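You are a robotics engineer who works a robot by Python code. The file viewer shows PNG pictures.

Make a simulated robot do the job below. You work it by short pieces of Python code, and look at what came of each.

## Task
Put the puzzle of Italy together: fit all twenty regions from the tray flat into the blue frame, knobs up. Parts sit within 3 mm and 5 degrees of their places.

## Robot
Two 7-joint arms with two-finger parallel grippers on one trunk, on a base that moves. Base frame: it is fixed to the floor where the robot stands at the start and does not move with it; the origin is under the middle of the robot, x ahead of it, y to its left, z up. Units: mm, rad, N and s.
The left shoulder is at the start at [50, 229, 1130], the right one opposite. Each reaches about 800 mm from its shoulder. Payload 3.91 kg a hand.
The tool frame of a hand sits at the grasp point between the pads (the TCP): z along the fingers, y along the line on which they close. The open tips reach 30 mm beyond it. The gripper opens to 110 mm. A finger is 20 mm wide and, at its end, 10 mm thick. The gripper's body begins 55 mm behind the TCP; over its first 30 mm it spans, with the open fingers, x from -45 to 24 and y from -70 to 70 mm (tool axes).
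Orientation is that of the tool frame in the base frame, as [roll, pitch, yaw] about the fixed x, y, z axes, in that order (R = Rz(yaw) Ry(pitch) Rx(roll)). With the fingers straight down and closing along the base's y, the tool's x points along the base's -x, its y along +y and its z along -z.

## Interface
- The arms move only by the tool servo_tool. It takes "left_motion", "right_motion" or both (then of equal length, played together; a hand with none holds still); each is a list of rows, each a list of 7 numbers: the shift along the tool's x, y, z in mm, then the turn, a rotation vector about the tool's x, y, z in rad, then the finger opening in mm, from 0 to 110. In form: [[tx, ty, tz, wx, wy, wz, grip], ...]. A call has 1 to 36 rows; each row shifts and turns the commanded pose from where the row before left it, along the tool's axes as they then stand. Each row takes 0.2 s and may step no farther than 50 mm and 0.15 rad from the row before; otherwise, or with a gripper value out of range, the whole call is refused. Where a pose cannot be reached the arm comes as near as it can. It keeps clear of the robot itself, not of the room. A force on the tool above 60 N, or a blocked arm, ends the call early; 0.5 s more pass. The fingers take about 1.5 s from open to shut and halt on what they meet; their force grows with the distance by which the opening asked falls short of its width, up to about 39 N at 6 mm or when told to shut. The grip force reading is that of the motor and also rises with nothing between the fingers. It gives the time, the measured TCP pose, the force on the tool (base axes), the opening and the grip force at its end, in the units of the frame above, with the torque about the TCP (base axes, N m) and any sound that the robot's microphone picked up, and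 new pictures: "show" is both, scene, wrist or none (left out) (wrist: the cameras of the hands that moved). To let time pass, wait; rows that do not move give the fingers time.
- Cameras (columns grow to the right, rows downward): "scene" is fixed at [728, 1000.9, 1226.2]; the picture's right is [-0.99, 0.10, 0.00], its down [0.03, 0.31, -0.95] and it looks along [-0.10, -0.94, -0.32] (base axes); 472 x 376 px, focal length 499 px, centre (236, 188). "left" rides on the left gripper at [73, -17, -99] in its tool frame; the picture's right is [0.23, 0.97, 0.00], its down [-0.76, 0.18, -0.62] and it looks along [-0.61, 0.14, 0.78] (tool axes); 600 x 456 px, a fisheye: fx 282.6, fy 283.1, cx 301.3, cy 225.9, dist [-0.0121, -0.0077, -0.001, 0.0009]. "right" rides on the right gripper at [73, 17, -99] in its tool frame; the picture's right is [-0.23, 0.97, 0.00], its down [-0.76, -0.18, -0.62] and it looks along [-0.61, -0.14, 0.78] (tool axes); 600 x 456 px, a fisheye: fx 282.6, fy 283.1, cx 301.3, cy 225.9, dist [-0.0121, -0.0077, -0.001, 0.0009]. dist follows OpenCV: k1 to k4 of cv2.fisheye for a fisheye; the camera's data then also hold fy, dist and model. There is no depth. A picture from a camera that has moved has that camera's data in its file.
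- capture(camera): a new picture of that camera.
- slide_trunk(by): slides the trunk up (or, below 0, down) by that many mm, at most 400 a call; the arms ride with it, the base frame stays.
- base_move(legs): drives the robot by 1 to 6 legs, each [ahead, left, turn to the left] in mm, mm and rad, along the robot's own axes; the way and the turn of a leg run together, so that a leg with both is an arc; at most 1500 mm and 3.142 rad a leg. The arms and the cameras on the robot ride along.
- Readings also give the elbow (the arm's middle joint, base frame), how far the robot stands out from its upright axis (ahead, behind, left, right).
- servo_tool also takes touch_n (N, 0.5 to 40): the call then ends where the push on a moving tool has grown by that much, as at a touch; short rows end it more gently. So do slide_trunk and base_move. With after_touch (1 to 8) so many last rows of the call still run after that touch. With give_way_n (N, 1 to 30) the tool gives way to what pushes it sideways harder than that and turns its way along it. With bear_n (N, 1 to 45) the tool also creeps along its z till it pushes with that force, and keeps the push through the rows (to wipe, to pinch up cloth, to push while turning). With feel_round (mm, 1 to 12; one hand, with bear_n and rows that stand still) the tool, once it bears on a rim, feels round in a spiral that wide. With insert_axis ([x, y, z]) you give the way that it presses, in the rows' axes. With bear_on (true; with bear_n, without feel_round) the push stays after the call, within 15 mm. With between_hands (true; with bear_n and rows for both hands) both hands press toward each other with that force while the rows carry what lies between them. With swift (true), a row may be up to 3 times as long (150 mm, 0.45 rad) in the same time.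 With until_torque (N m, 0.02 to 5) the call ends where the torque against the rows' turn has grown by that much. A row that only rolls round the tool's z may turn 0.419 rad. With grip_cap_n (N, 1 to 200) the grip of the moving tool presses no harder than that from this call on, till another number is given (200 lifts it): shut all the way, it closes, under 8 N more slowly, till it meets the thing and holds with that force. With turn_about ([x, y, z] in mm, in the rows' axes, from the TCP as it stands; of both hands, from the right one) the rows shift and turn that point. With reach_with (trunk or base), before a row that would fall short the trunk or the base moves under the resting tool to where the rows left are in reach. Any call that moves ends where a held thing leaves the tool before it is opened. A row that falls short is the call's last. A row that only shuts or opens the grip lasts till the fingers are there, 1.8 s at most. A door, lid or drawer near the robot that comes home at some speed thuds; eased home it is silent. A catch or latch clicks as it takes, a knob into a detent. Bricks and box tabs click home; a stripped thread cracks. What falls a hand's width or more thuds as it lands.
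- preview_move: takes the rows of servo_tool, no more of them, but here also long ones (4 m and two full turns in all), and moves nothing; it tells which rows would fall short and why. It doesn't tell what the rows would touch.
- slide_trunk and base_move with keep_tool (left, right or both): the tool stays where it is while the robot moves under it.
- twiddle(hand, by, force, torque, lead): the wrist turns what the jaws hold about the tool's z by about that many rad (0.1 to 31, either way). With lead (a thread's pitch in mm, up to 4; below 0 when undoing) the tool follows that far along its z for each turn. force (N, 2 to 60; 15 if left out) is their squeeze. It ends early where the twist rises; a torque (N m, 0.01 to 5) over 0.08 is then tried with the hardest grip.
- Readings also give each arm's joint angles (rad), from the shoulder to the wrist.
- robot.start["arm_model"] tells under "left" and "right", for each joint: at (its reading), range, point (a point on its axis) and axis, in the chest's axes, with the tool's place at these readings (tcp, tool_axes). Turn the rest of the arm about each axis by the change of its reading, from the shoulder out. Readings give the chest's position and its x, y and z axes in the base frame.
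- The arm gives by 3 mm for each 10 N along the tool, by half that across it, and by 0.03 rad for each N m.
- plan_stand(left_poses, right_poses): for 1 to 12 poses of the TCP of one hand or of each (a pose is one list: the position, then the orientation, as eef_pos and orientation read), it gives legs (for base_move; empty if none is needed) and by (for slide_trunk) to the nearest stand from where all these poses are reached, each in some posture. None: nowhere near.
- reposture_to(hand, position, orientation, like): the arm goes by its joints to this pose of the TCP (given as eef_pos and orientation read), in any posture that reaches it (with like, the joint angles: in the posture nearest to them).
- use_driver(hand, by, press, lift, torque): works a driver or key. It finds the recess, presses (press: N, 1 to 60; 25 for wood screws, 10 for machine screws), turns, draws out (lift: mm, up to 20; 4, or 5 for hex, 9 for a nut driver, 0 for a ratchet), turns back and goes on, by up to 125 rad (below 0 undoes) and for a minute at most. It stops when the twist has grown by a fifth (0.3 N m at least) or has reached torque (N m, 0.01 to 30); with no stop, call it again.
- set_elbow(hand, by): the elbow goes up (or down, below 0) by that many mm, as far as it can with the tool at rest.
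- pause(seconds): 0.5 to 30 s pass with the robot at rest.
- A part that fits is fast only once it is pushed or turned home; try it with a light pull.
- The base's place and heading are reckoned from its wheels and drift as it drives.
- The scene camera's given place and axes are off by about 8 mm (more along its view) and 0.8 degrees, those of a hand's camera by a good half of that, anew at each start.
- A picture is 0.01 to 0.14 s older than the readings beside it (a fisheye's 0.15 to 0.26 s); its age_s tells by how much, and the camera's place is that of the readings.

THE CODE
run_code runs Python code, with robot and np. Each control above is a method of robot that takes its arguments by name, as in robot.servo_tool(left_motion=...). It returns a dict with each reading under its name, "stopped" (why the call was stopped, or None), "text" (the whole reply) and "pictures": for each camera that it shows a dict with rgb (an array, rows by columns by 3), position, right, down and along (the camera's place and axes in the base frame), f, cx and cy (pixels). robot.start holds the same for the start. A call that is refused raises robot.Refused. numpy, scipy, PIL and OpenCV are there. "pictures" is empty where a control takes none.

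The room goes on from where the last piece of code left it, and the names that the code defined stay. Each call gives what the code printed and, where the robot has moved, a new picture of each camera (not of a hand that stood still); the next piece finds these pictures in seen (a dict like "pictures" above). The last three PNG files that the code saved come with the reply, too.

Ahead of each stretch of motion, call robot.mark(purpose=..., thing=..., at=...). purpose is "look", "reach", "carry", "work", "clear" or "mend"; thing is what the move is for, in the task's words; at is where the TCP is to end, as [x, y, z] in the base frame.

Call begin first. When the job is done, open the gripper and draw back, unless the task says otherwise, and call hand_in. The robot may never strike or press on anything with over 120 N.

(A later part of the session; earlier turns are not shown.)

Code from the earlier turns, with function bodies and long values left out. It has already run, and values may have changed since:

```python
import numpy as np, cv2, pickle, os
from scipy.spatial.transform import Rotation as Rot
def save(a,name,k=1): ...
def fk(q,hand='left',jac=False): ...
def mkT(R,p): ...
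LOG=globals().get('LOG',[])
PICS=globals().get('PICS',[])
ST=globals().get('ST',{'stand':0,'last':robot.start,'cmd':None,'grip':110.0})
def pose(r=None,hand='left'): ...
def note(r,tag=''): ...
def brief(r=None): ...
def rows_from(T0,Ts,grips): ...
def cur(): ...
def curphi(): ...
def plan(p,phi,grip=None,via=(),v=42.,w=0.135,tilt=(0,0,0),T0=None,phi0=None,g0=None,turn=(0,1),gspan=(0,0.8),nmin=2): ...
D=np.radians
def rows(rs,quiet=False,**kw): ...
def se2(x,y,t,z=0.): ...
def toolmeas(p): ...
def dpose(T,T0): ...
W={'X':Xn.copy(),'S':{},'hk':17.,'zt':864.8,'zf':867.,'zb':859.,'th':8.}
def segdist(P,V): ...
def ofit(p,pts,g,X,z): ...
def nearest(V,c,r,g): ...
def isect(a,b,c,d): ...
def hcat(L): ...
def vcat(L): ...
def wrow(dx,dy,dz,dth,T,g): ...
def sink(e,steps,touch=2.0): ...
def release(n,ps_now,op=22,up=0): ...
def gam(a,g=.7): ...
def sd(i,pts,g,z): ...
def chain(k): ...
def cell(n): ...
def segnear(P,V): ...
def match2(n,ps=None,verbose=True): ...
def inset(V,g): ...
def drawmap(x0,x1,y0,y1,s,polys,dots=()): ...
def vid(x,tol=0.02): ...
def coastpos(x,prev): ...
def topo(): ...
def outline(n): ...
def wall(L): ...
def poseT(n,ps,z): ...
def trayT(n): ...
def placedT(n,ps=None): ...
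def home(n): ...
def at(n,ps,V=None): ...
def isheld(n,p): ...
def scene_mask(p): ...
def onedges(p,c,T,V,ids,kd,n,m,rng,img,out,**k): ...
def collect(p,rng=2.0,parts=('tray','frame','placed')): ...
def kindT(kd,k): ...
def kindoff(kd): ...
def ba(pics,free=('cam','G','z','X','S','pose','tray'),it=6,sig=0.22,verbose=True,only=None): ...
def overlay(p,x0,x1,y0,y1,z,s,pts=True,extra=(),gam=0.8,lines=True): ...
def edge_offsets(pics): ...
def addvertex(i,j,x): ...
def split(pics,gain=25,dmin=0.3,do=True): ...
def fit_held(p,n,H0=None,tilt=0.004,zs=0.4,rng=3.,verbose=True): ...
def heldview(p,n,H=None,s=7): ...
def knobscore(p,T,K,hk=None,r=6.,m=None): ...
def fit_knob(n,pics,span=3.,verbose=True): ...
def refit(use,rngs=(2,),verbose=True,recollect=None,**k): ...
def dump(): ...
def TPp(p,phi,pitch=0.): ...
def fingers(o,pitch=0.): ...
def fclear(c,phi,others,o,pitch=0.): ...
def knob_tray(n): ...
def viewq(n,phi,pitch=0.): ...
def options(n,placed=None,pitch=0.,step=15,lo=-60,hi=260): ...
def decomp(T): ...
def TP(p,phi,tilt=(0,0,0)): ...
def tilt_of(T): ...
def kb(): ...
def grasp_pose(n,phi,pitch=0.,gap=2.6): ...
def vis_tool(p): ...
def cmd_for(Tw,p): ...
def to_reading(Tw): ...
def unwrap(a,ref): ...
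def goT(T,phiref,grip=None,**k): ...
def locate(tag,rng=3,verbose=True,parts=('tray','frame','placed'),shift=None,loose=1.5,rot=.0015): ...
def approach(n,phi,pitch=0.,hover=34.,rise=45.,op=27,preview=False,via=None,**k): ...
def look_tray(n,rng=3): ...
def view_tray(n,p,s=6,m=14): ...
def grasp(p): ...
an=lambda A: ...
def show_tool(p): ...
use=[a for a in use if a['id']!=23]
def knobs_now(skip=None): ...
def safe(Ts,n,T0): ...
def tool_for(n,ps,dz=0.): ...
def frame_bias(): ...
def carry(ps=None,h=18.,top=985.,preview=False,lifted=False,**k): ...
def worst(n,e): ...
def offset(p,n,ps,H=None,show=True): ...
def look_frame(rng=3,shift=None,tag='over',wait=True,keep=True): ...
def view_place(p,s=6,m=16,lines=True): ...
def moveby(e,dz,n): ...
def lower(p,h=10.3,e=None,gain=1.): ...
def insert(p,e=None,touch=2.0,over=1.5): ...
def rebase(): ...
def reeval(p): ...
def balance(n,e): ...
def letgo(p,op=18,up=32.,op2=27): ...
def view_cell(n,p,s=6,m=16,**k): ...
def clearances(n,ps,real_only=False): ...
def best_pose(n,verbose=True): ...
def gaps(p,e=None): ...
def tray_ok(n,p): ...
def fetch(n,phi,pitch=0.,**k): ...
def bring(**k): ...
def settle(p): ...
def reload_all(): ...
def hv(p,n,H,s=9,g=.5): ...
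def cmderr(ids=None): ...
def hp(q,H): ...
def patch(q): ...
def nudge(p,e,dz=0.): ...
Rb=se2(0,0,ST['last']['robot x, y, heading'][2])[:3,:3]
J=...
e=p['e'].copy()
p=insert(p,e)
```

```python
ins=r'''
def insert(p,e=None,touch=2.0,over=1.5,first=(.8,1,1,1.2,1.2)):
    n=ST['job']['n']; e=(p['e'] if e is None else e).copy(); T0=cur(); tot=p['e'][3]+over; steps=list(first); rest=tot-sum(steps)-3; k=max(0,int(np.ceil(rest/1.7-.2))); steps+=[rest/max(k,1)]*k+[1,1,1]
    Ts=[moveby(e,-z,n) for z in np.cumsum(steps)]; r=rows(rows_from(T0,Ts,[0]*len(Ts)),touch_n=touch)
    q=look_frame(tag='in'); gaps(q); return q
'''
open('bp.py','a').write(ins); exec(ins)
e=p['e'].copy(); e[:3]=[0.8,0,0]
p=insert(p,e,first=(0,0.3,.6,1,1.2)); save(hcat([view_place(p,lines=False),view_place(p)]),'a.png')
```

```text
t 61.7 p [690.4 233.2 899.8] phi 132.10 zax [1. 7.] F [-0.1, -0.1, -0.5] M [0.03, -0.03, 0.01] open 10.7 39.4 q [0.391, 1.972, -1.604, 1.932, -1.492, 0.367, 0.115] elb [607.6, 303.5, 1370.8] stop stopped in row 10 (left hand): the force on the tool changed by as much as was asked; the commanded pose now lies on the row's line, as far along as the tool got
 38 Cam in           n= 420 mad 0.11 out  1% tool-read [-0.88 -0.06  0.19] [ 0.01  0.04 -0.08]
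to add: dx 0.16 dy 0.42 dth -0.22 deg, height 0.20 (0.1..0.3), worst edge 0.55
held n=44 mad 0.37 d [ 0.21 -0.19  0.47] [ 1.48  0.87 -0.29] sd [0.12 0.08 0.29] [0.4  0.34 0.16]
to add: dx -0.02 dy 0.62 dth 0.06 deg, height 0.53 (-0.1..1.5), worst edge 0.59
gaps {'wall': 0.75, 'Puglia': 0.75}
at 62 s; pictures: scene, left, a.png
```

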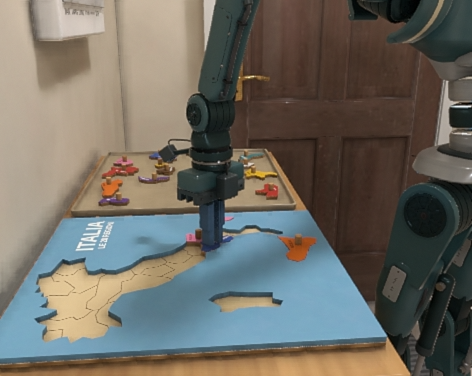

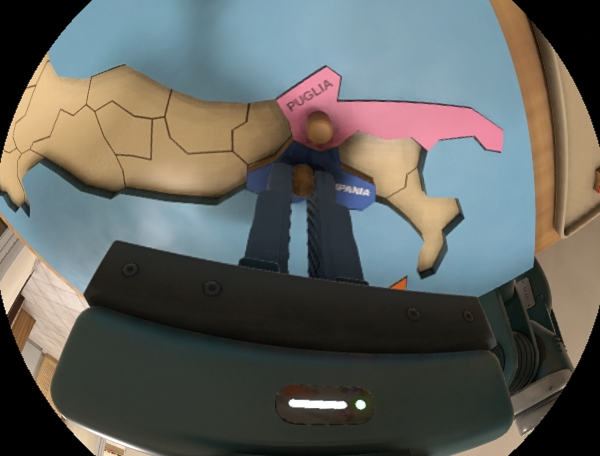

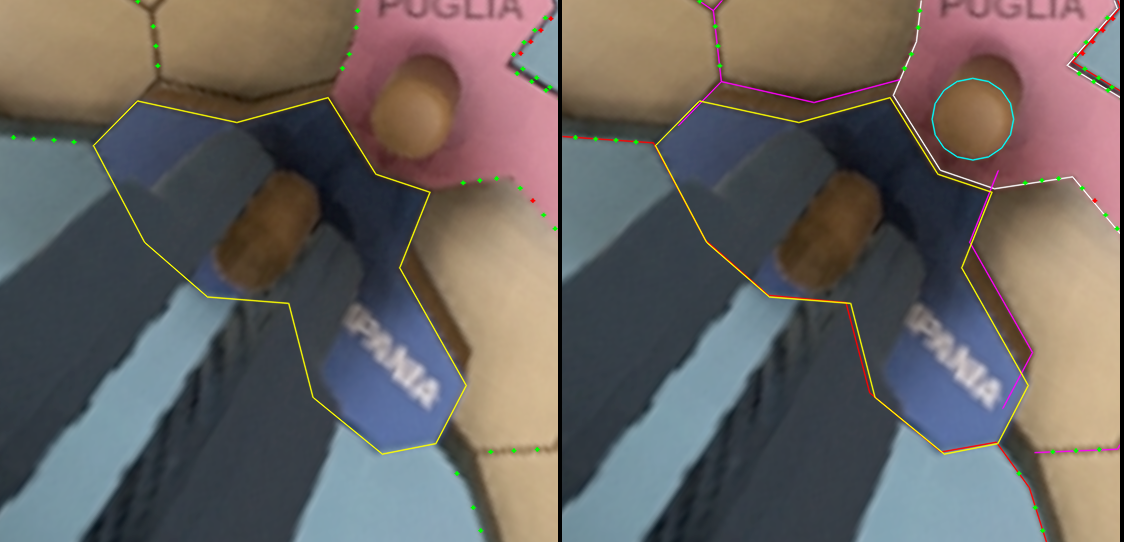

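```python
mot4=r'''
def go(p,phi,grip=None,via=(),preview=False,kw={},still=2,quiet=False,tail=(),**k):
    Ts,Gp=plan(np.asarray(p,float)+[0,0,sum(tail)],phi,grip,via,**k)
    for d in tail: Ts.append(mkT(Ts[-1][:3,:3],Ts[-1][:3,3]-[0,0,d])); Gp.append(Gp[-1])
    Ts+=[Ts[-1]]*still; Gp+=[Gp[-1]]*still; rs=rows_from(cur(),Ts,Gp)
    for a in rs[len(rs)-still:]: a[:6]=[0.]*6
    if preview: return robot.preview_move(left_motion=rs[:36])['text'],len(rs)
    for i in range(0,len(rs),36):
        r=note(robot.servo_tool(left_motion=rs[i:i+36],**kw),'go')
        if r['stopped']: break
    ST['grip']=Gp[-1]; ST['phi']=phi; ST['cmd']=None if r['stopped'] else Ts[-1]
    if not quiet or r['stopped']:
        brief(r); T=pose(r); print('  err',(T[:3,3]-Ts[-1][:3,3]).round(2),np.degrees(Rot.from_matrix(T[:3,:3]@Ts[-1][:3,:3].T).as_rotvec()).round(2),'rows',len(rs))
    return r
'''
open('mot4.py','w').write(mot4); exec(mot4)
cr=open('cr.py').read()
cr=cr.replace("Ts,_=plan(p1,ph,0,tilt=tilt_of(T),**a); sf","Ts,_=plan(p1+[0,0,12],ph,0,tilt=tilt_of(T),**a); Ts.append(T); a['tail']=(5,4,3); sf").replace("h=18.,top=985.","h=19.,top=985.")
open('cr.py','w').write(cr)
pk=open('pk.py').read().replace("a=dict(via=via,still=1,turn","a=dict(via=via,still=1,tail=(5,3),turn").replace("zc=max(Th[2,3]+22,952.)","zc=max(Th[2,3]+22,952.); zlow=p0[2]<zc-10").replace("hover=34.","hover=30.")
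open('pk.py','w').write(pk); reload_all()
q=letgo(p); save(hcat([view_cell('Campania',q,lines=False,pts=False),view_cell('Campania',q)]),'a.png')
options('Lazio',lo=15,hi=230)
```

```text
39 Cam left         n= 460 mad 0.12 out  1% tool-read [-0.66 -0.82  0.31] [-0.03 -0.04 -0.04]
Campania lies off by [-0.38 -0.59] 0.13 deg worst edge 0.76 pts 31 None
Lazio tray [541. -42.] place [736. 295.] turn -32
  pick   15 place  -17 | room tray  87.0 frame  51.1 | seen 0.58 err 0.31
  pick   30 place   -2 | room tray  82.9 frame  50.7 | seen 0.47 err 0.44
  pick   45 place   12 | room tray  80.8 frame  52.3 | seen 0.44 err 0.72
  pick   60 place   27 | room tray  80.8 frame  55.7 | seen 0.48 err 0.64
  pick   75 place   42 | room tray  82.6 frame  60.3 | seen 0.52 err 0.62
  pick   90 place   57 | room tray  80.9 frame  62.6 | seen 0.55 err 0.54
  pick  105 place   72 | room tray  80.7 frame  59.0 | seen 0.57 err 0.50
  pick  120 place   87 | room tray  82.7 frame  54.6 | seen 0.67 err 0.34
  pick  135 place  102 | room tray  86.6 frame  51.7 | seen 0.71 err 0.31
  pick  150 place  117 | room tray  92.0 frame  50.6 | seen 0.74 err 0.26
  pick  165 place  132 | room tray  96.6 frame  51.5 | seen 0.74 err 0.24
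  pick  180 place  147 | room tray  92.4 frame  53.0 | seen 0.74 err 0.24
  pick  195 place  162 | room tray  87.0 frame  51.1 | seen 0.69 err 0.27
  pick  210 place  177 | room tray  82.9 frame  50.7 | seen 0.57 err 0.37
  pick  225 place  192 | room tray  80.8 frame  52.3 | seen 0.53 err 0.62
at 65 s; pictures: scene, left, a.png
```

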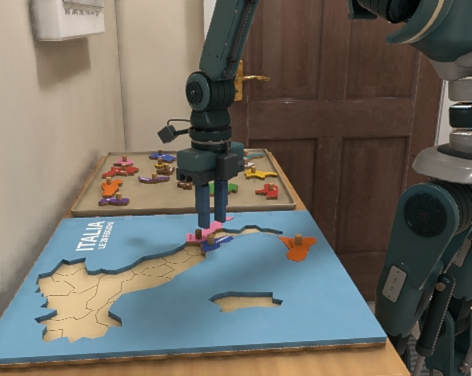

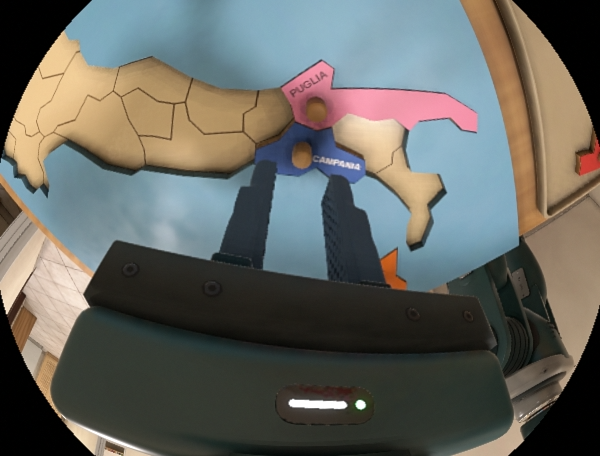

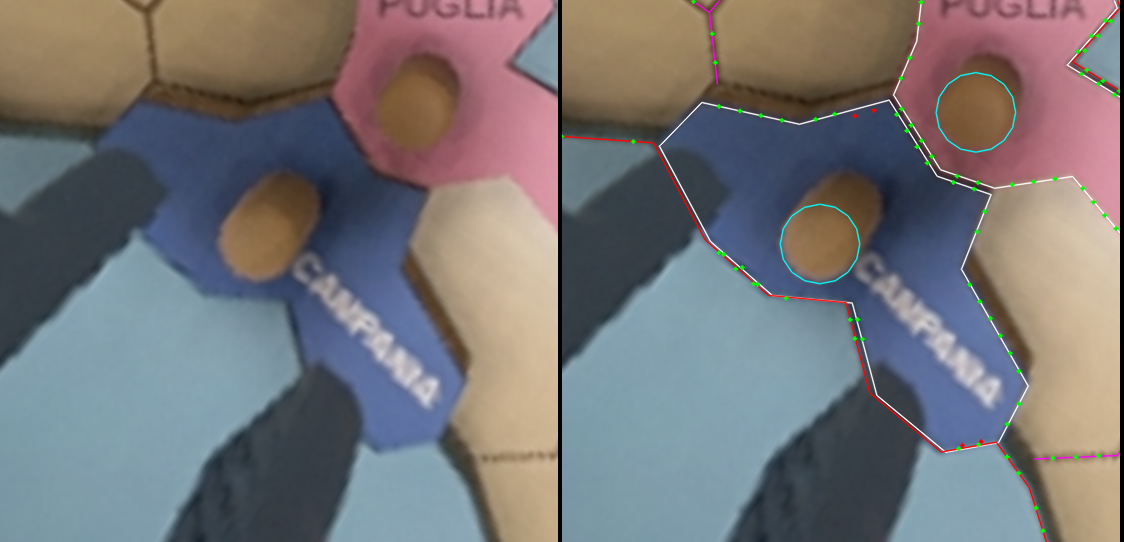

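```python
q=fetch('Lazio',150)
if q is not None:
    refit(use,(2,),recollect=use[-4:],verbose=1,it=4); split(use); rebase()
```

```text
every row is in reach 13
t 67.2 p [539.2 -39.9 926.8] phi 149.86 zax [5. 1.] F [-0.1, 0.0, 0.2] M [0.01, -0.05, -0.01] open 27.2 0.0 q [0.428, 1.292, -0.983, 2.313, -2.136, 1.375, 1.517] elb [653.6, 228.4, 1186.4] stop None
  err [ 0.17 -0.12  0.23] [ 0.06 -0.3  -0.14] rows 13
 40 Laz over         n= 248 mad 0.15 out  1% tool-read [-0.06  0.64 -0.09] [-0.05  0.02  0.11]
Lazio knob moved [-0.28  0.33] pics [40]
tray pose moved [0.03 0.05] 0.11 knob [-0.4   0.17] pts 52
to go [ -0.11  -0.73 -30.35] [-0.03  0.25  0.07]
tray fit 52 good 1.00
t 69.7 p [538.  -40.  895.4] phi 149.92 zax [-3.  0.] F [0.3, -0.6, -0.2] M [0.01, 0.0, -0.01] open 27.2 0.1 q [0.382, 1.246, -1.018, 2.239, -2.201, 1.316, 1.497] elb [654.6, 224.1, 1173.7] stop None
  err [-0.91  0.51 -0.82] [ 0.04 -0.05 -0.15] rows 8
t 70.9 p [538.  -40.  895.4] phi 149.92 zax [-4. -2.] F [0.2, 0.0, 0.2] M [0.0, 0.01, 0.02] open 10.5 39.2 q [0.382, 1.248, -1.018, 2.239, -2.203, 1.316, 1.497] elb [654.6, 224.1, 1173.7] stop None
 41 Laz grip         n= 166 mad 0.14 out  3% tool-read [-0.08  0.75 -0.82] [ 0.02 -0.02  0.05]
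held n=68 mad 0.23 d [ 0.26  0.21 -0.22] [-0.04 -0.04  0.1 ] sd [0.05 0.08 0.12] [0.13 0.14 0.09]
knob in tool [ 0.68  0.03 -1.38]
 41 Laz grip         n= 166 mad 0.13 out  2% tool-read [ 0.12  0.78 -0.69] [ 0.03 -0.02  0.05]
X [ 2.01  1.06 -3.12] [ 0.01 -0.36 -0.05] {'zt': 864.13, 'zf': 865.95, 'zb': 858.18, 'th': 8.78, 'dp': 0.56, 'dw': 0.28}
held n=69 mad 0.21 d [ 0.35  0.13 -0.08] [-0.05 -0.01  0.23] sd [0.05 0.06 0.09] [0.1  0.1  0.09]
at 71 s; pictures: scene, left, a.png
```

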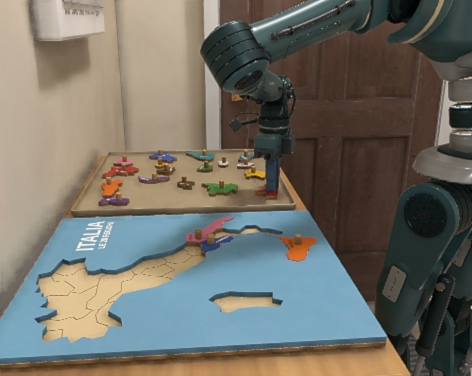

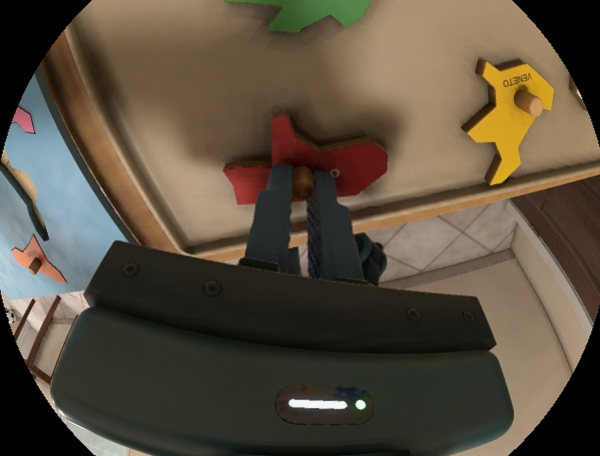

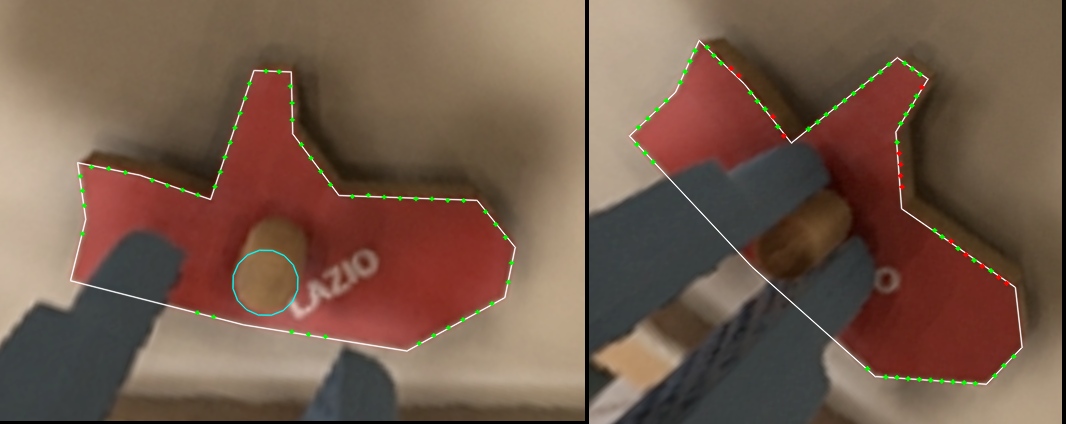

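```python
lw=r'''
def lower(p,h=10.6,e=None):
    n=ST['job']['n']; e=(p['e'] if e is None else e).copy(); was=p['e'].copy()
    e[2]-=np.sign(e[2])*min(abs(e[2]),D(0.15)); T=moveby(e,h-e[3],n)
    goT(T,curphi(),0,v=3.,still=1,quiet=True); q=look_frame(tag='low')
    print('asked',e[:2].round(2),np.degrees(e[2]).round(2),'got',(was-q['e'])[:2].round(2),np.degrees(was-q['e'])[2].round(2)); q['gap']=gaps(q); save(view_place(q),'b.png'); return q
'''
open('bp.py','a').write(lw); exec(lw)
p=bring()
if p is not None and np.hypot(*p['e'][:2])<4: p=lower(p)
```

```text
every row is in reach 17 clear of knobs (np.float64(23.9), 11, np.float64(23.1), np.float64(23.9)) top z 974
t 74.7 p [735.3 298.1 917.1] phi 116.92 zax [-1.  6.] F [0.7, 1.0, -0.2] M [0.01, 0.0, -0.01] open 10.5 38.9 q [0.675, 2.025, -1.824, 1.7, -1.086, 0.515, -0.714] elb [587.0, 336.8, 1364.4] stop None
  err [-0.28 -1.02  0.29] [ 0.14 -0.13 -0.31] rows 17
 42 Laz over         n= 527 mad 0.12 out  2% tool-read [ 0.03 -0.42 -0.65] [0.01 0.04 0.05]
to add: dx 0.01 dy 0.77 dth 0.30 deg, height 18.36 (18.2..18.5), worst edge 0.83
held n=65 mad 0.32 d [-0.2   0.21 -0.17] [-0.   -0.1  -0.18] sd [0.06 0.05 0.09] [0.1  0.1  0.09]
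to add: dx 0.23 dy 0.56 dth 0.48 deg, height 18.19 (18.0..18.4), worst edge 0.84
 42 Laz over         n= 527 mad 0.11 out  1% tool-read [ 0.02 -0.41 -0.61] [0.01 0.03 0.05]
X [ 2.02  1.09 -3.08] [ 0.01 -0.36 -0.05] {'zt': 864.13, 'zf': 865.96, 'zb': 858.19, 'th': 8.76, 'dp': 0.56, 'dw': 0.28}
held n=69 mad 0.22 d [ 0.35  0.15 -0.08] [-0.05 -0.01  0.24] sd [0.05 0.06 0.09] [0.1  0.1  0.09]
aim [ 0.17 -0.09] -0.00 deg {'wall': np.float64(1.01), 'Umbria*': np.float64(0.92), 'Marche*': np.float64(0.92), 'Toscana*': np.float64(1.04), 'Abruzzo*': np.float64(0.92), 'Campania': np.float64(1.84), 'Molise*': np.float64(1.01)}
to add: dx 0.02 dy 0.77 dth 0.30 deg, height 18.37 (18.2..18.5), worst edge 0.83
held n=65 mad 0.32 d [-0.2   0.22 -0.17] [-0.   -0.1  -0.18] sd [0.06 0.05 0.09] [0.1  0.1  0.09]
to add: dx 0.23 dy 0.56 dth 0.49 deg, height 18.20 (18.0..18.4), worst edge 0.84
 43 Laz low          n= 516 mad 0.11 out  2% tool-read [-0.34 -0.63  0.08] [-0.01 -0.02  0.03]
to add: dx -0.00 dy -0.70 dth -0.20 deg, height 10.93 (10.8..11.0), worst edge 0.74
held n=70 mad 0.26 d [-0.24  0.24 -0.14] [-0.02 -0.12 -0.09] sd [0.05 0.05 0.09] [0.1  0.1  0.08]
to add: dx 0.25 dy -0.93 dth -0.11 deg, height 10.79 (10.6..10.9), worst edge 0.97
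asked [0.12 0.67] 0.24 got [0.   1.48] 0.55
gaps {'wall': 0.23, 'Campania': 2.34}
at 77 s; pictures: scene, left, b.png
```

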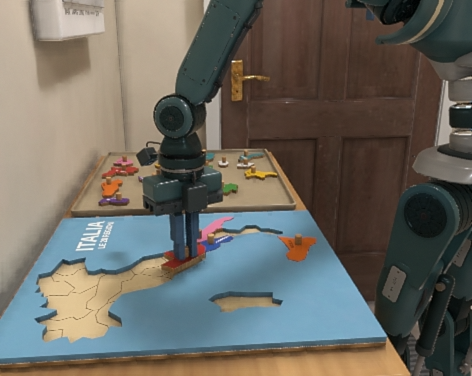

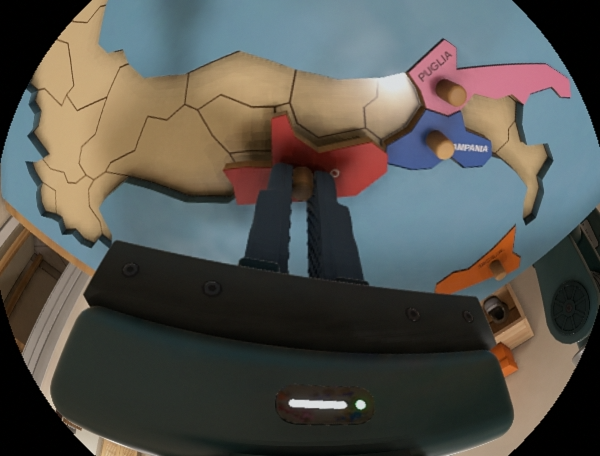

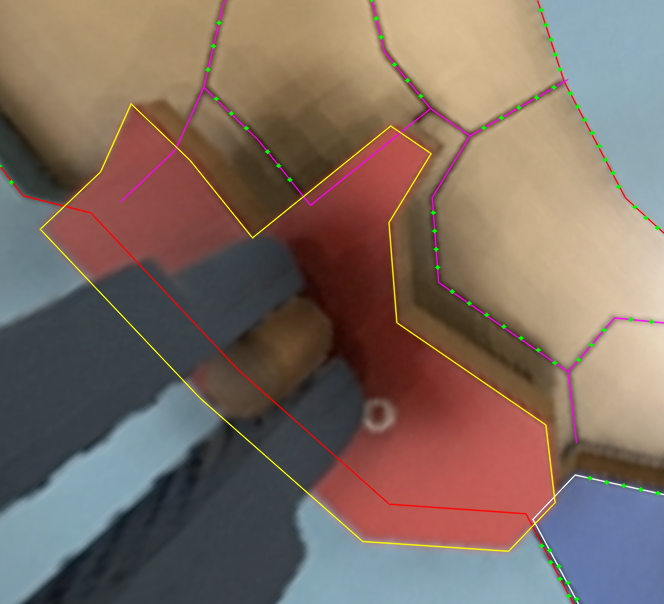

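```python
e=p['e'].copy(); e[:3]=[0.15,-0.6,0]
p=insert(p,e,first=(.6,1,1,1,1.2)); save(hcat([view_place(p,lines=False),view_place(p)]),'a.png'); cmderr(39)
```

```text
t 79.8 p [735.1 300.  898.3] phi 117.32 zax [-2.  6.] F [-0.9, -0.3, 0.6] M [-0.02, 0.02, 0.0] open 10.5 39.0 q [0.684, 1.972, -1.868, 1.66, -1.065, 0.476, -0.723] elb [592.5, 333.9, 1350.7] stop stopped in row 11 (left hand): the force on the tool changed by as much as was asked; the commanded pose now lies on the row's line, as far along as the tool got
 44 Laz in           n= 493 mad 0.11 out  2% tool-read [-0.12 -1.18  0.2 ] [-0.04  0.05  0.03]
to add: dx -0.53 dy -0.23 dth -0.21 deg, height 0.15 (0.1..0.2), worst edge 0.66
held n=61 mad 0.15 d [-0.24  0.26 -0.15] [ 0.16  0.29 -0.07] sd [0.06 0.07 0.15] [0.22 0.32 0.09]
to add: dx -0.29 dy -0.49 dth -0.14 deg, height -0.03 (-0.2..0.1), worst edge 0.63
gaps {'wall': 0.92, 'Campania': 2.39}
 39 Cam left   seen-cmd [-1.   -0.23  0.47] [ 0.1  -0.02 -0.14] read-cmd [-0.44  0.58  0.04] dq None
 40 Laz over   seen-cmd [-0.14  0.93  0.47] [ 0.03 -0.26 -0.07] read-cmd [-0.25  0.21  0.42] dq [  0.8 -44.7  33.9  18.3 -41.4  54.6  84.8]
 41 Laz grip   seen-cmd [-0.41  1.66 -1.1 ] [ 0.04  0.   -0.15] read-cmd [-0.53  0.83 -0.43] dq [-2.6 -2.5 -2.  -4.2 -3.8 -3.4 -1.1]
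 42 Laz over   seen-cmd [-0.47 -1.33 -0.38] [ 0.16 -0.07 -0.3 ] read-cmd [-0.49 -0.93  0.22] dq [  16.8   44.5  -46.2  -30.9   64.   -45.9 -126.7]
 43 Laz low    seen-cmd [-0.61 -0.52 -0.15] [ 0.11 -0.06 -0.05] read-cmd [-0.27  0.12 -0.22] dq [ 0.3 -1.2 -1.2 -1.   0.7 -1.  -0.2]
at 80 s; pictures: scene, left, a.png
```

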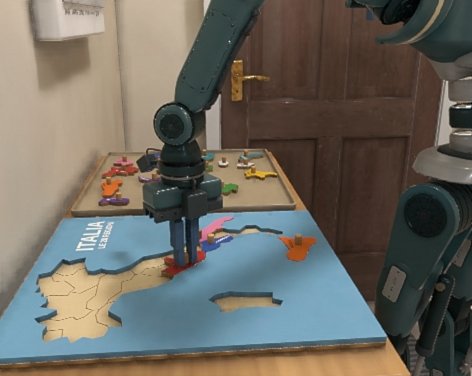

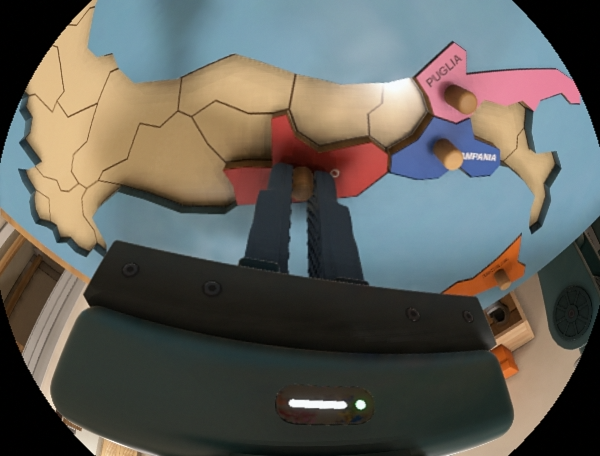

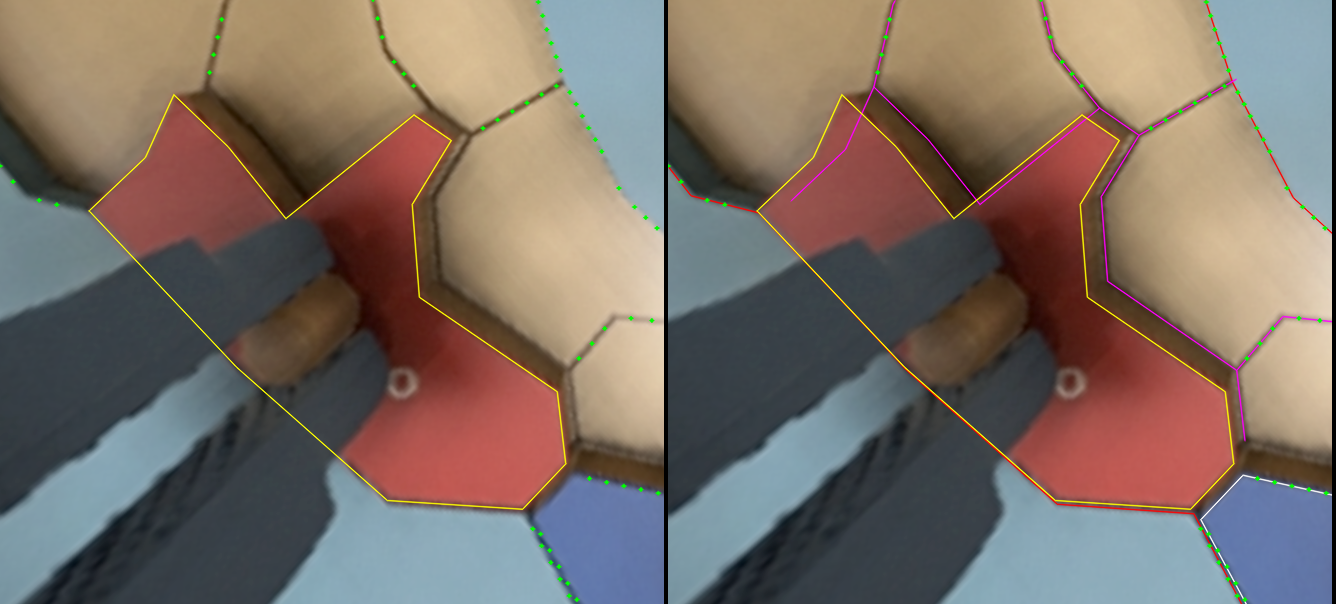

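```python
sn=r'''
def nudge(p,e,dz=0.,tag='in'):
    n=ST['job']['n']; was=p['e'].copy(); T=moveby(e,dz,n); goT(T,curphi(),0,v=4.,still=1,quiet=True); q=look_frame(tag=tag)
    print('asked',e[:2].round(2),np.degrees(e[2]).round(2),round(dz,2),'got',(was-q['e'])[:2].round(2),np.degrees(was-q['e'])[2].round(2),(q['e']-was)[3].round(2),'F',ST['last']['left_mean force']); q['gap']=gaps(q); return q
def room(p):
    J=ST['job']; print('room',{k:round(float(v.min()),2) for k,v in clearances(J['n'],J['ps']-p['e'][:3]).items()})
'''
open('bp.py','a').write(sn); exec(sn)
room(p); p=nudge(p,np.array([-0.65,-0.1,0,0])); room(p)
```

```text
room {'wall': 0.92, 'Umbria*': 0.41, 'Marche*': 0.79, 'Toscana*': 0.54, 'Abruzzo*': 0.68, 'Campania': 2.39, 'Molise*': 1.22}
 45 Laz in           n= 491 mad 0.11 out  2% tool-read [-0.12 -1.23  0.2 ] [-0.03  0.05  0.03]
to add: dx -0.53 dy -0.25 dth -0.21 deg, height 0.15 (0.1..0.2), worst edge 0.67
held n=61 mad 0.14 d [-0.24  0.25 -0.14] [ 0.13  0.27 -0.06] sd [0.06 0.07 0.15] [0.22 0.32 0.09]
to add: dx -0.29 dy -0.49 dth -0.14 deg, height -0.02 (-0.2..0.1), worst edge 0.64
asked [-0.65 -0.1 ] 0.0 0.0 got [0.   0.01] 0.0 0.0 F [0.23, -0.48, 0.21]
gaps {'wall': 0.91, 'Campania': 2.39}
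room {'wall': 0.91, 'Umbria*': 0.4, 'Marche*': 0.79, 'Toscana*': 0.53, 'Abruzzo*': 0.68, 'Campania': 2.39, 'Molise*': 1.23}
at 81 s; pictures: scene
```

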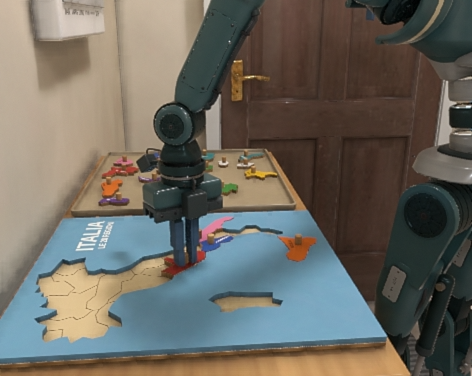

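```python
p=nudge(p,np.array([-0.6,-0.05,0,0])); room(p)
```

```text
46 Laz in           n= 491 mad 0.10 out  1% tool-read [-0.35 -0.71 -0.13] [-0.04  0.03  0.03]
to add: dx 0.46 dy -0.44 dth -0.21 deg, height 0.17 (0.1..0.3), worst edge 0.79
held n=67 mad 0.17 d [-0.25  0.21 -0.27] [-0.07 -0.24 -0.15] sd [0.06 0.07 0.14] [0.22 0.24 0.09]
to add: dx 0.73 dy -0.64 dth -0.06 deg, height -0.09 (-0.3..0.1), worst edge 1.01
asked [-0.6  -0.05] 0.0 0.0 got [-1.01  0.17] -0.04 -0.02 F [-0.45, -0.25, -0.13]
gaps {'wall': 0.12, 'Campania': 1.82}
room {'wall': 0.12, 'Umbria*': 1.09, 'Marche*': 1.72, 'Toscana*': 0.83, 'Abruzzo*': 1.32, 'Campania': 1.82, 'Molise*': 1.54}
at 83 s; pictures: scene
```

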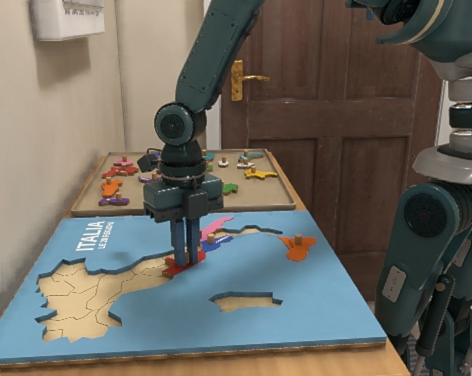

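```python
use=[a for a in use if a['id'] not in (36,37,45)]
q=letgo(p); save(hcat([view_cell('Lazio',q,lines=False,pts=False),view_cell('Lazio',q)]),'a.png')
refit(use,(2,),recollect=use[-4:],verbose=1,it=4)
pl_=list(ST['placed'])
for n in ('Molise','Abruzzo','Marche','Umbria'):
    options(n,placed=pl_,lo=-30,hi=200); pl_.append(n)
```

```text
47 Laz left         n= 590 mad 0.12 out  2% tool-read [-1.45 -0.8  -0.03] [-0.07  0.06 -0.02]
Lazio lies off by [-0.51  0.51] -0.02 deg worst edge 0.73 pts 51 None
 47 Laz left         n= 590 mad 0.11 out  2% tool-read [-1.29 -0.66 -0.03] [-0.06  0.05 -0.03]
X [ 2.    1.16 -3.15] [ 0.   -0.36 -0.06] {'zt': 864.13, 'zf': 865.96, 'zb': 858.2, 'th': 8.72, 'dp': 0.57, 'dw': 0.27}
Molise tray [ 626. -281.] place [721. 231.] turn 22
  pick  -30 place   -8 | room tray  34.5 frame   0.4 | seen 0.40 err 0.81
  pick  -15 place    6 | room tray  35.1 frame  -1.4 | seen 0.38 err 0.84
  pick    0 place   21 | room tray  38.3 frame   1.8 | seen 0.25 err 0.89
  pick   15 place   36 | room tray  33.6 frame   6.2 | seen 0.19 err 2.19
  pick   30 place   51 | room tray  30.3 frame   3.2 | seen 0.19 err 2.43
  pick   45 place   66 | room tray  29.8 frame   1.4 | seen 0.17 err 1.95
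  pick   60 place   81 | room tray  31.6 frame   3.3 | seen 0.25 err 1.40
  pick   75 place   96 | room tray  30.5 frame   3.7 | seen 0.25 err 1.71
  pick   90 place  111 | room tray  29.7 frame   2.1 | seen 0.27 err 1.55
  pick  105 place  126 | room tray  31.8 frame  -1.0 | seen 0.27 err 1.67
  pick  120 place  141 | room tray  35.3 frame  -0.2 | seen 0.31 err 0.93
  pick  135 place  156 | room tray  36.2 frame   1.0 | seen 0.35 err 0.95
  pick  150 place  171 | room tray  34.5 frame   0.4 | seen 0.42 err 0.72
  pick  165 place  186 | room tray  35.1 frame  -1.4 | seen 0.54 err 0.47
  pick  180 place  201 | room tray  38.3 frame   1.8 | seen 0.52 err 0.46
  pick  195 place  216 | room tray  33.6 frame   6.2 | seen 0.54 err 0.47
Abruzzo tray [ 676. -238.] place [748. 261.] turn -30
  pick  -30 place  -59 | room tray  72.3 frame  13.1 | seen 0.46 err 0.58
  pick  -15 place  -44 | room tray  77.3 frame  14.8 | seen 0.51 err 0.47
  pick    0 place  -29 | room tray  82.5 frame  11.9 | seen 0.53 err 0.45
  pick   15 place  -14 | room tray  82.1 frame   8.8 | seen 0.53 err 0.51
  pick   30 place    0 | room tray  76.6 frame   9.0 | seen 0.53 err 0.53
  pick   45 place   15 | room tray  71.8 frame  10.8 | seen 0.50 err 0.65
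  pick   60 place   30 | room tray  68.7 frame  10.2 | seen 0.46 err 0.76
  pick   75 place   45 | room tray  67.8 frame   8.5 | seen 0.44 err 0.75
  pick   90 place   60 | room tray  69.2 frame   9.9 | seen 0.49 err 0.49
  pick  105 place   75 | room tray  68.9 frame  14.0 | seen 0.56 err 0.39
  pick  120 place   90 | room tray  67.8 frame  15.2 | seen 0.59 err 0.38
  pick  135 place  105 | room tray  69.0 frame  12.7 | seen 0.54 err 0.40
  pick  150 place  120 | room tray  72.3 frame  13.1 | seen 0.54 err 0.48
  pick  165 place  135 | room tray  77.3 frame  14.8 | seen 0.56 err 0.47
  pick  180 place  150 | room tray  82.5 frame  11.9 | seen 0.54 err 0.45
  pick  195 place  165 | room tray  82.1 frame   8.8 | seen 0.51 err 0.46
Marche tray [871. -12.] place [785. 275.] turn 42
  pick  -30 place   12 | room tray  90.8 frame  23.6 | seen 0.26 err 1.00
  pick  -15 place   27 | room tray  88.5 frame  24.2 | seen 0.24 err 2.42
  pick    0 place   42 | room tray  88.3 frame  21.4 | seen 0.29 err 0.79
  pick   15 place   57 | room tray  90.0 frame  16.8 | seen 0.28 err 1.27
  pick   30 place   72 | room tray  88.6 frame  13.2 | seen 0.49 err 0.49
  pick   45 place   87 | room tray  88.2 frame  12.3 | seen 0.58 err 0.48
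  pick   60 place  102 | room tray  89.9 frame  14.2 | seen 0.59 err 0.37
  pick   75 place  117 | room tray  93.6 frame  14.5 | seen 0.63 err 0.37
  pick   90 place  132 | room tray  98.8 frame  12.6 | seen 0.61 err 0.39
  pick  105 place  147 | room tray 103.7 frame  12.8 | seen 0.61 err 0.49
  pick  120 place  162 | room tray 100.5 frame  15.9 | seen 0.58 err 0.54
  pick  135 place  177 | room tray  95.0 frame  20.5 | seen 0.55 err 0.60
  pick  150 place  192 | room tray  90.8 frame  23.6 | seen 0.55 err 0.60
  pick  165 place  207 | room tray  88.5 frame  24.2 | seen 0.53 err 0.63
  pick  180 place  222 | room tray  88.3 frame  21.4 | seen 0.53 err 0.66
  pick  195 place  237 | room tray  90.0 frame  16.8 | seen 0.54 err 0.57
Umbria tray [ 571. -254.] place [777. 302.] turn -11
  pick  -30 place  -40 | room tray  46.0 frame   7.6 | seen 0.42 err 0.68
  pick  -15 place  -25 | room tray  45.3 frame   3.0 | seen 0.45 err 0.65
  pick    0 place  -10 | room tray  47.0 frame   0.2 | seen 0.45 err 0.69
  pick   15 place    4 | room tray  46.2 frame   2.0 | seen 0.42 err 0.67
  pick   30 place   19 | room tray  45.2 frame   2.7 | seen 0.37 err 1.00
  pick   45 place   34 | room tray  46.8 frame   1.4 | seen 0.35 err 1.11
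  pick   60 place   49 | room tray  50.6 frame   0.6 | seen 0.37 err 0.98
  pick   75 place   64 | room tray  56.1 frame   4.6 | seen 0.44 err 0.56
  pick   90 place   79 | room tray  60.6 frame   8.8 | seen 0.56 err 0.43
  pick  105 place   94 | room tray  59.4 frame  11.6 | seen 0.55 err 0.41
  pick  120 place  109 | room tray  54.1 frame  13.6 | seen 0.48 err 0.53
  pick  135 place  124 | room tray  49.1 frame  10.7 | seen 0.50 err 0.54
  pick  150 place  139 | room tray  46.0 frame   7.6 | seen 0.47 err 0.57
  pick  165 place  154 | room tray  45.3 frame   3.0 | seen 0.35 err 0.75
  pick  180 place  169 | room tray  47.0 frame   0.2 | seen 0.35 err 0.84
  pick  195 place  184 | room tray  46.2 frame   2.0 | seen 0.34 err 1.38
at 85 s; pictures: scene, left, a.png
```

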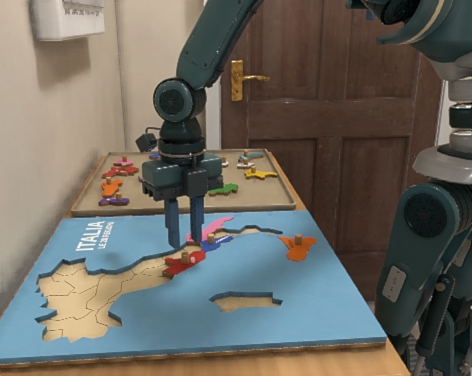

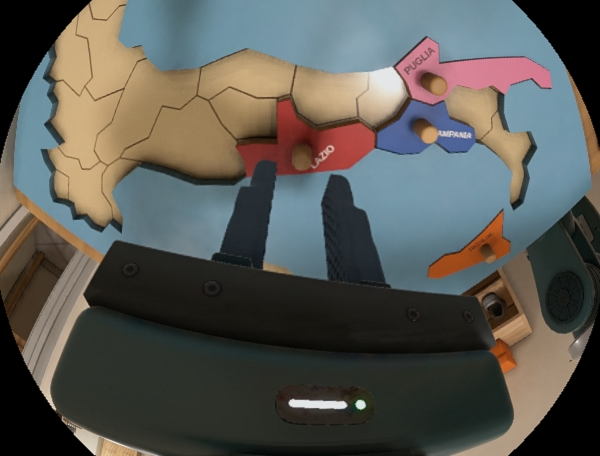

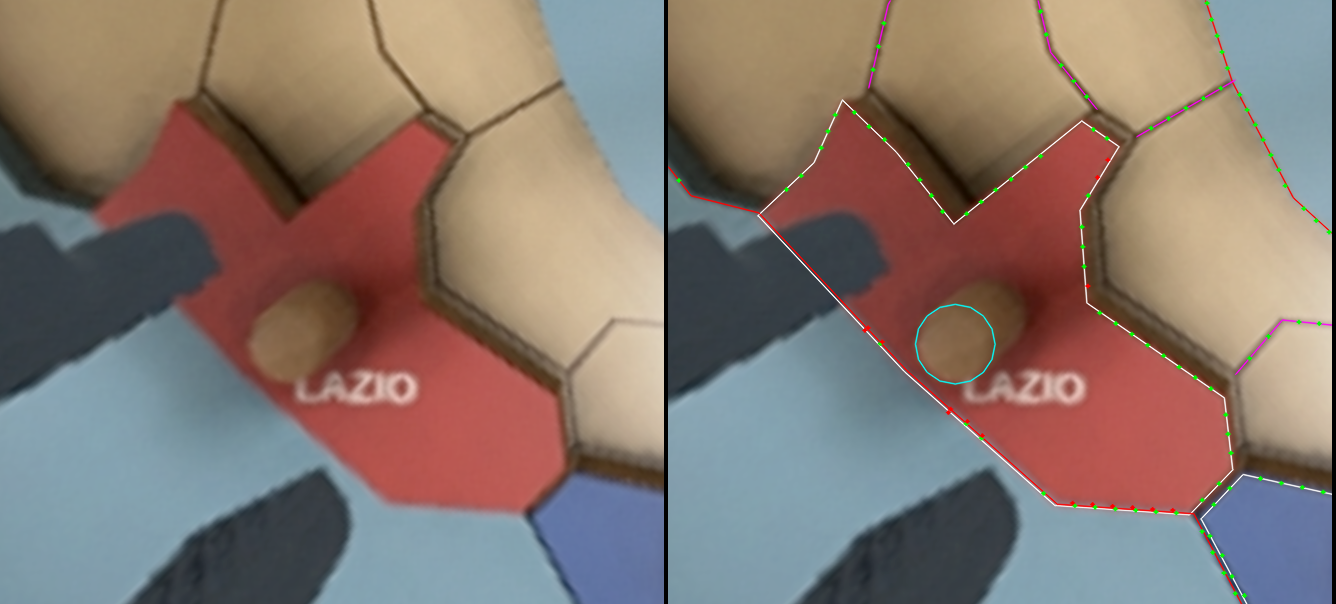

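```python
vis=open('vis.py').read().replace("for g_ in (0.4,0.8,1.2,1.7,2.3,3.0)","for g_ in (0.1,0.5,0.9,1.3,1.8,2.4,3.0)").replace("float(-1 if wfree else ws[k])","float(-1-ws[k] if wfree else ws[k])"); open('vis.py','w').write(vis)
tied=open('tied.py').read().replace("out+=[o[:6]+(o[6]*0.5,)+o[7:] for o in o2 if near[int(o[5]+.5),int(o[4]+.5)]]\n        f2","out+=[o[:6]+(o[6]*0.5,)+o[7:] for o in o2 if near[int(o[5]+.5),int(o[4]+.5)] and o[10]>-1.5]\n        f2"); open('tied.py','w').write(tied); reload_all()
refit(use,(2,),recollect=[a for a in use if a['id']>=30],verbose=1,it=4)
options('Molise',lo=185,hi=210,step=4)
q=fetch('Molise',196)
if q is not None:
    refit(use,(2,),recollect=use[-4:],verbose=1,it=4); split(use); rebase()
```

```text
47 Laz left         n= 527 mad 0.09 out  0% tool-read [-1.28 -0.66 -0.04] [-0.05  0.06 -0.04]
X [ 1.97  1.15 -3.18] [ 0.   -0.36 -0.05] {'zt': 864.13, 'zf': 865.95, 'zb': 858.19, 'th': 8.76, 'dp': 0.56, 'dw': 0.25}
Molise tray [ 626. -281.] place [721. 231.] turn 22
  pick  185 place  206 | room tray  36.9 frame   3.5 | seen 0.52 err 0.46
  pick  189 place  210 | room tray  35.5 frame   4.6 | seen 0.54 err 0.46
  pick  193 place  214 | room tray  34.2 frame   5.7 | seen 0.54 err 0.47
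  pick  197 place  218 | room tray  33.0 frame   6.7 | seen 0.54 err 0.48
  pick  201 place  222 | room tray  32.0 frame   6.0 | seen 0.54 err 0.48
  pick  205 place  226 | room tray  31.2 frame   4.7 | seen 0.52 err 0.48
  pick  209 place  230 | room tray  30.5 frame   3.5 | seen 0.52 err 0.48
every row is in reach 20
t 89.0 p [ 623.7 -281.5  928.8] phi -163.84 zax [ 4. -3.] F [0.7, 0.4, 0.0] M [0.0, 0.03, -0.03] open 27.0 0.1 q [0.859, 0.565, -0.878, 1.34, -2.203, 1.651, 1.871] elb [617.1, 18.2, 1105.7] stop None
  err [ 1.05 -0.41  2.25] [-0.15 -0.22  0.16] rows 20
 48 Mol over         n= 217 mad 0.18 out  1% tool-read [-1.09  2.21  0.2 ] [ 0.03 -0.07  0.02]
Molise knob moved [-0.22  0.2 ] pics [48]
tray pose moved [ 0.21 -0.05] -0.25 knob [0.09 0.21] pts 18
to go [  0.31  -1.28 -32.38] [ 0.18  0.2  -0.13]
tray fit 18 good 1.00
t 91.6 p [ 623.7 -284.3  897.5] phi -163.79 zax [-5. -1.] F [0.8, 0.8, 0.3] M [0.0, 0.01, -0.01] open 27.0 0.0 q [0.829, 0.541, -0.895, 1.267, -2.22, 1.576, 1.84] elb [607.4, 16.0, 1097.5] stop None
  err [ 0.73 -1.93  3.33] [-0.23  0.08  0.34] rows 9
t 92.8 p [ 623.6 -284.3  897.5] phi -163.79 zax [-5. -1.] F [0.3, 0.5, -0.2] M [0.04, 0.03, -0.01] open 10.3 39.0 q [0.829, 0.541, -0.895, 1.267, -2.22, 1.576, 1.84] elb [607.4, 16.0, 1097.5] stop None
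 49 Mol grip         n= 188 mad 0.17 out  1% tool-read [-0.82  3.01 -0.4 ] [-0.05 -0.04  0.03]
held n=22 mad 0.26 d [ 0.04  0.34 -0.06] [-0.   -0.03  0.42] sd [0.09 0.09 0.23] [0.17 0.17 0.31]
knob in tool [0.35 0.24 0.26]
 49 Mol grip         n= 188 mad 0.13 out  1% tool-read [-0.46  2.03 -0.46] [-0.04 -0.03  0.03]
X [ 2.02  0.75 -3.39] [ 0.   -0.35 -0.07] {'zt': 864.13, 'zf': 865.96, 'zb': 858.18, 'th': 8.79, 'dp': 0.55, 'dw': 0.24}
split Trentino Veneto [906.4 326.8] dev -0.67 gain 28 n 72
held n=23 mad 0.23 d [ 0.21  0.38 -0.02] [-0.   -0.01  0.09] sd [0.07 0.07 0.12] [0.11 0.11 0.3 ]
at 93 s; pictures: scene, left, a.png
```

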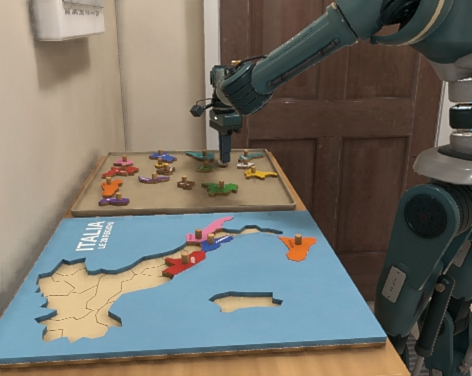

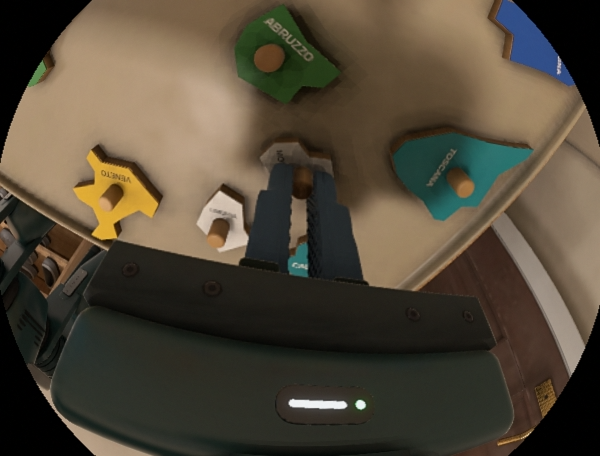

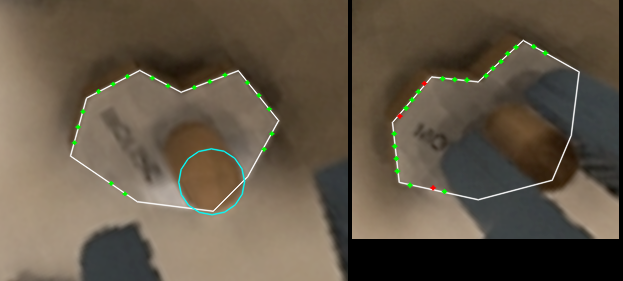

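```python
lw=r'''
def track_err(p):
    L=[]
    for q in PICS[::-1]:
        if q['cam']!='left': continue
        if q.get('cmd') is None or q['stand']!=p['stand']: break
        L.append(dpose(toolmeas(q),q['cmd']))
    off=np.sum(L,0)/(len(L)+0.7); bias=np.mean([q['pres'] for q in use if q['stand']==p['stand'] and np.linalg.norm(q['Tc'][:2,3]-p['Tc'][:2,3])<170][-8:],0)
    S=se2(*W['S'].get(p['stand'],(0,0,0))); te=dpose(vis_tool(p),S@p['cmd'])-bias-off*[1,1,1,0,0,.5]; return np.r_[te[:2],te[5]]
def lower(p,h=10.6,e=None,aim=(0,0)):
    n=ST['job']['n']; e=(p['e'] if e is None else e).copy(); was=p['e'].copy(); te=track_err(p); print('play now',te[:2].round(2),np.degrees(te[2]).round(2))
    e[:2]+=aim; e[:3]+=np.array([.5,.5,.8])*np.clip(te,[-1.5,-1.5,-D(.35)],[1.5,1.5,D(.35)]); T=moveby(e,h-e[3],n)
    goT(T,curphi(),0,v=3.,still=1,quiet=True); q=look_frame(tag='low')
    print('asked',e[:2].round(2),np.degrees(e[2]).round(2),'got',(was-q['e'])[:2].round(2),np.degrees(was-q['e'])[2].round(2)); q['gap']=gaps(q); save(view_place(q),'b.png'); return q
'''
open('bp.py','a').write(lw); exec(lw)
p=bring()
if p is not None and np.hypot(*p['e'][:2])<4: p=lower(p); room(p)
```

```text
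every row is in reach 20 clear of knobs (np.float64(10.3), 15, np.float64(10.3), np.float64(8.1)) top z 974
t 96.9 p [717.9 230.2 918.7] phi -142.64 zax [-0. -6.] F [-0.2, -0.2, 0.5] M [-0.05, 0.02, -0.04] open 10.3 39.0 q [0.316, 2.009, -1.487, 1.871, -1.208, 0.415, 1.351] elb [610.7, 300.9, 1379.8] stop None
  err [-0.32 -0.7   0.09] [-0.16 -0.22  0.32] rows 20
 50 Mol over         n= 231 mad 0.18 out  3% tool-read [-0.79 -0.81  0.4 ] [ 0.08 -0.16  0.01]
to add: dx 0.64 dy 0.93 dth -0.21 deg, height 19.97 (19.9..20.0), worst edge 1.18
held n=24 mad 0.24 d [-0.05 -0.01 -0.03] [-0.01  0.01  0.33] sd [0.07 0.07 0.12] [0.11 0.11 0.3 ]
to add: dx 0.68 dy 0.94 dth -0.54 deg, height 19.95 (19.9..20.0), worst edge 1.29
 50 Mol over         n= 231 mad 0.14 out  4% tool-read [-0.6  -0.68  0.35] [ 0.04 -0.11  0.01]
X [ 1.95  0.7  -3.46] [-0.   -0.34 -0.07] {'zt': 864.12, 'zf': 865.97, 'zb': 858.17, 'th': 8.82, 'dp': 0.56, 'dw': 0.24}
held n=23 mad 0.23 d [ 0.21  0.39 -0.02] [-0.   -0.01  0.09] sd [0.07 0.07 0.12] [0.11 0.11 0.3 ]
aim [-0.3   0.11] -0.57 deg {'wall': np.float64(1.03), 'Abruzzo*': np.float64(1.08), 'Puglia': np.float64(1.4), 'Campania': np.float64(1.01), 'Lazio': np.float64(1.39)}
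to add: dx 0.62 dy 0.94 dth -0.20 deg, height 19.95 (19.9..20.0), worst edge 1.16
held n=23 mad 0.22 d [-0.06 -0.   -0.02] [-0.    0.01  0.3 ] sd [0.08 0.07 0.12] [0.11 0.11 0.3 ]
to add: dx 0.66 dy 0.93 dth -0.51 deg, height 19.93 (19.8..20.0), worst edge 1.26
play now [-1.56 -0.6 ] 0.16
 51 Mol low          n= 211 mad 0.17 out  5% tool-read [-1.22 -1.15 -0.5 ] [ 0.08  0.03 -0.  ]
to add: dx 0.69 dy -0.20 dth 0.30 deg, height 10.69 (10.6..10.7), worst edge 0.72
held n=23 mad 0.24 d [-0.11 -0.08 -0.03] [-0.01  0.01  0.24] sd [0.07 0.07 0.12] [0.11 0.11 0.29]
to add: dx 0.80 dy -0.13 dth 0.05 deg, height 10.66 (10.6..10.7), worst edge 0.80
asked [-0.11  0.63] -0.23 got [-0.1  1.1] -0.53
gaps {'wall': 1.73, 'Puglia': 1.3, 'Campania': 0.27, 'Lazio': 1.12}
room {'wall': 1.73, 'Abruzzo*': 1.4, 'Puglia': 1.3, 'Campania': 0.27, 'Lazio': 1.12}
at 99 s; pictures: scene, left, b.png
```

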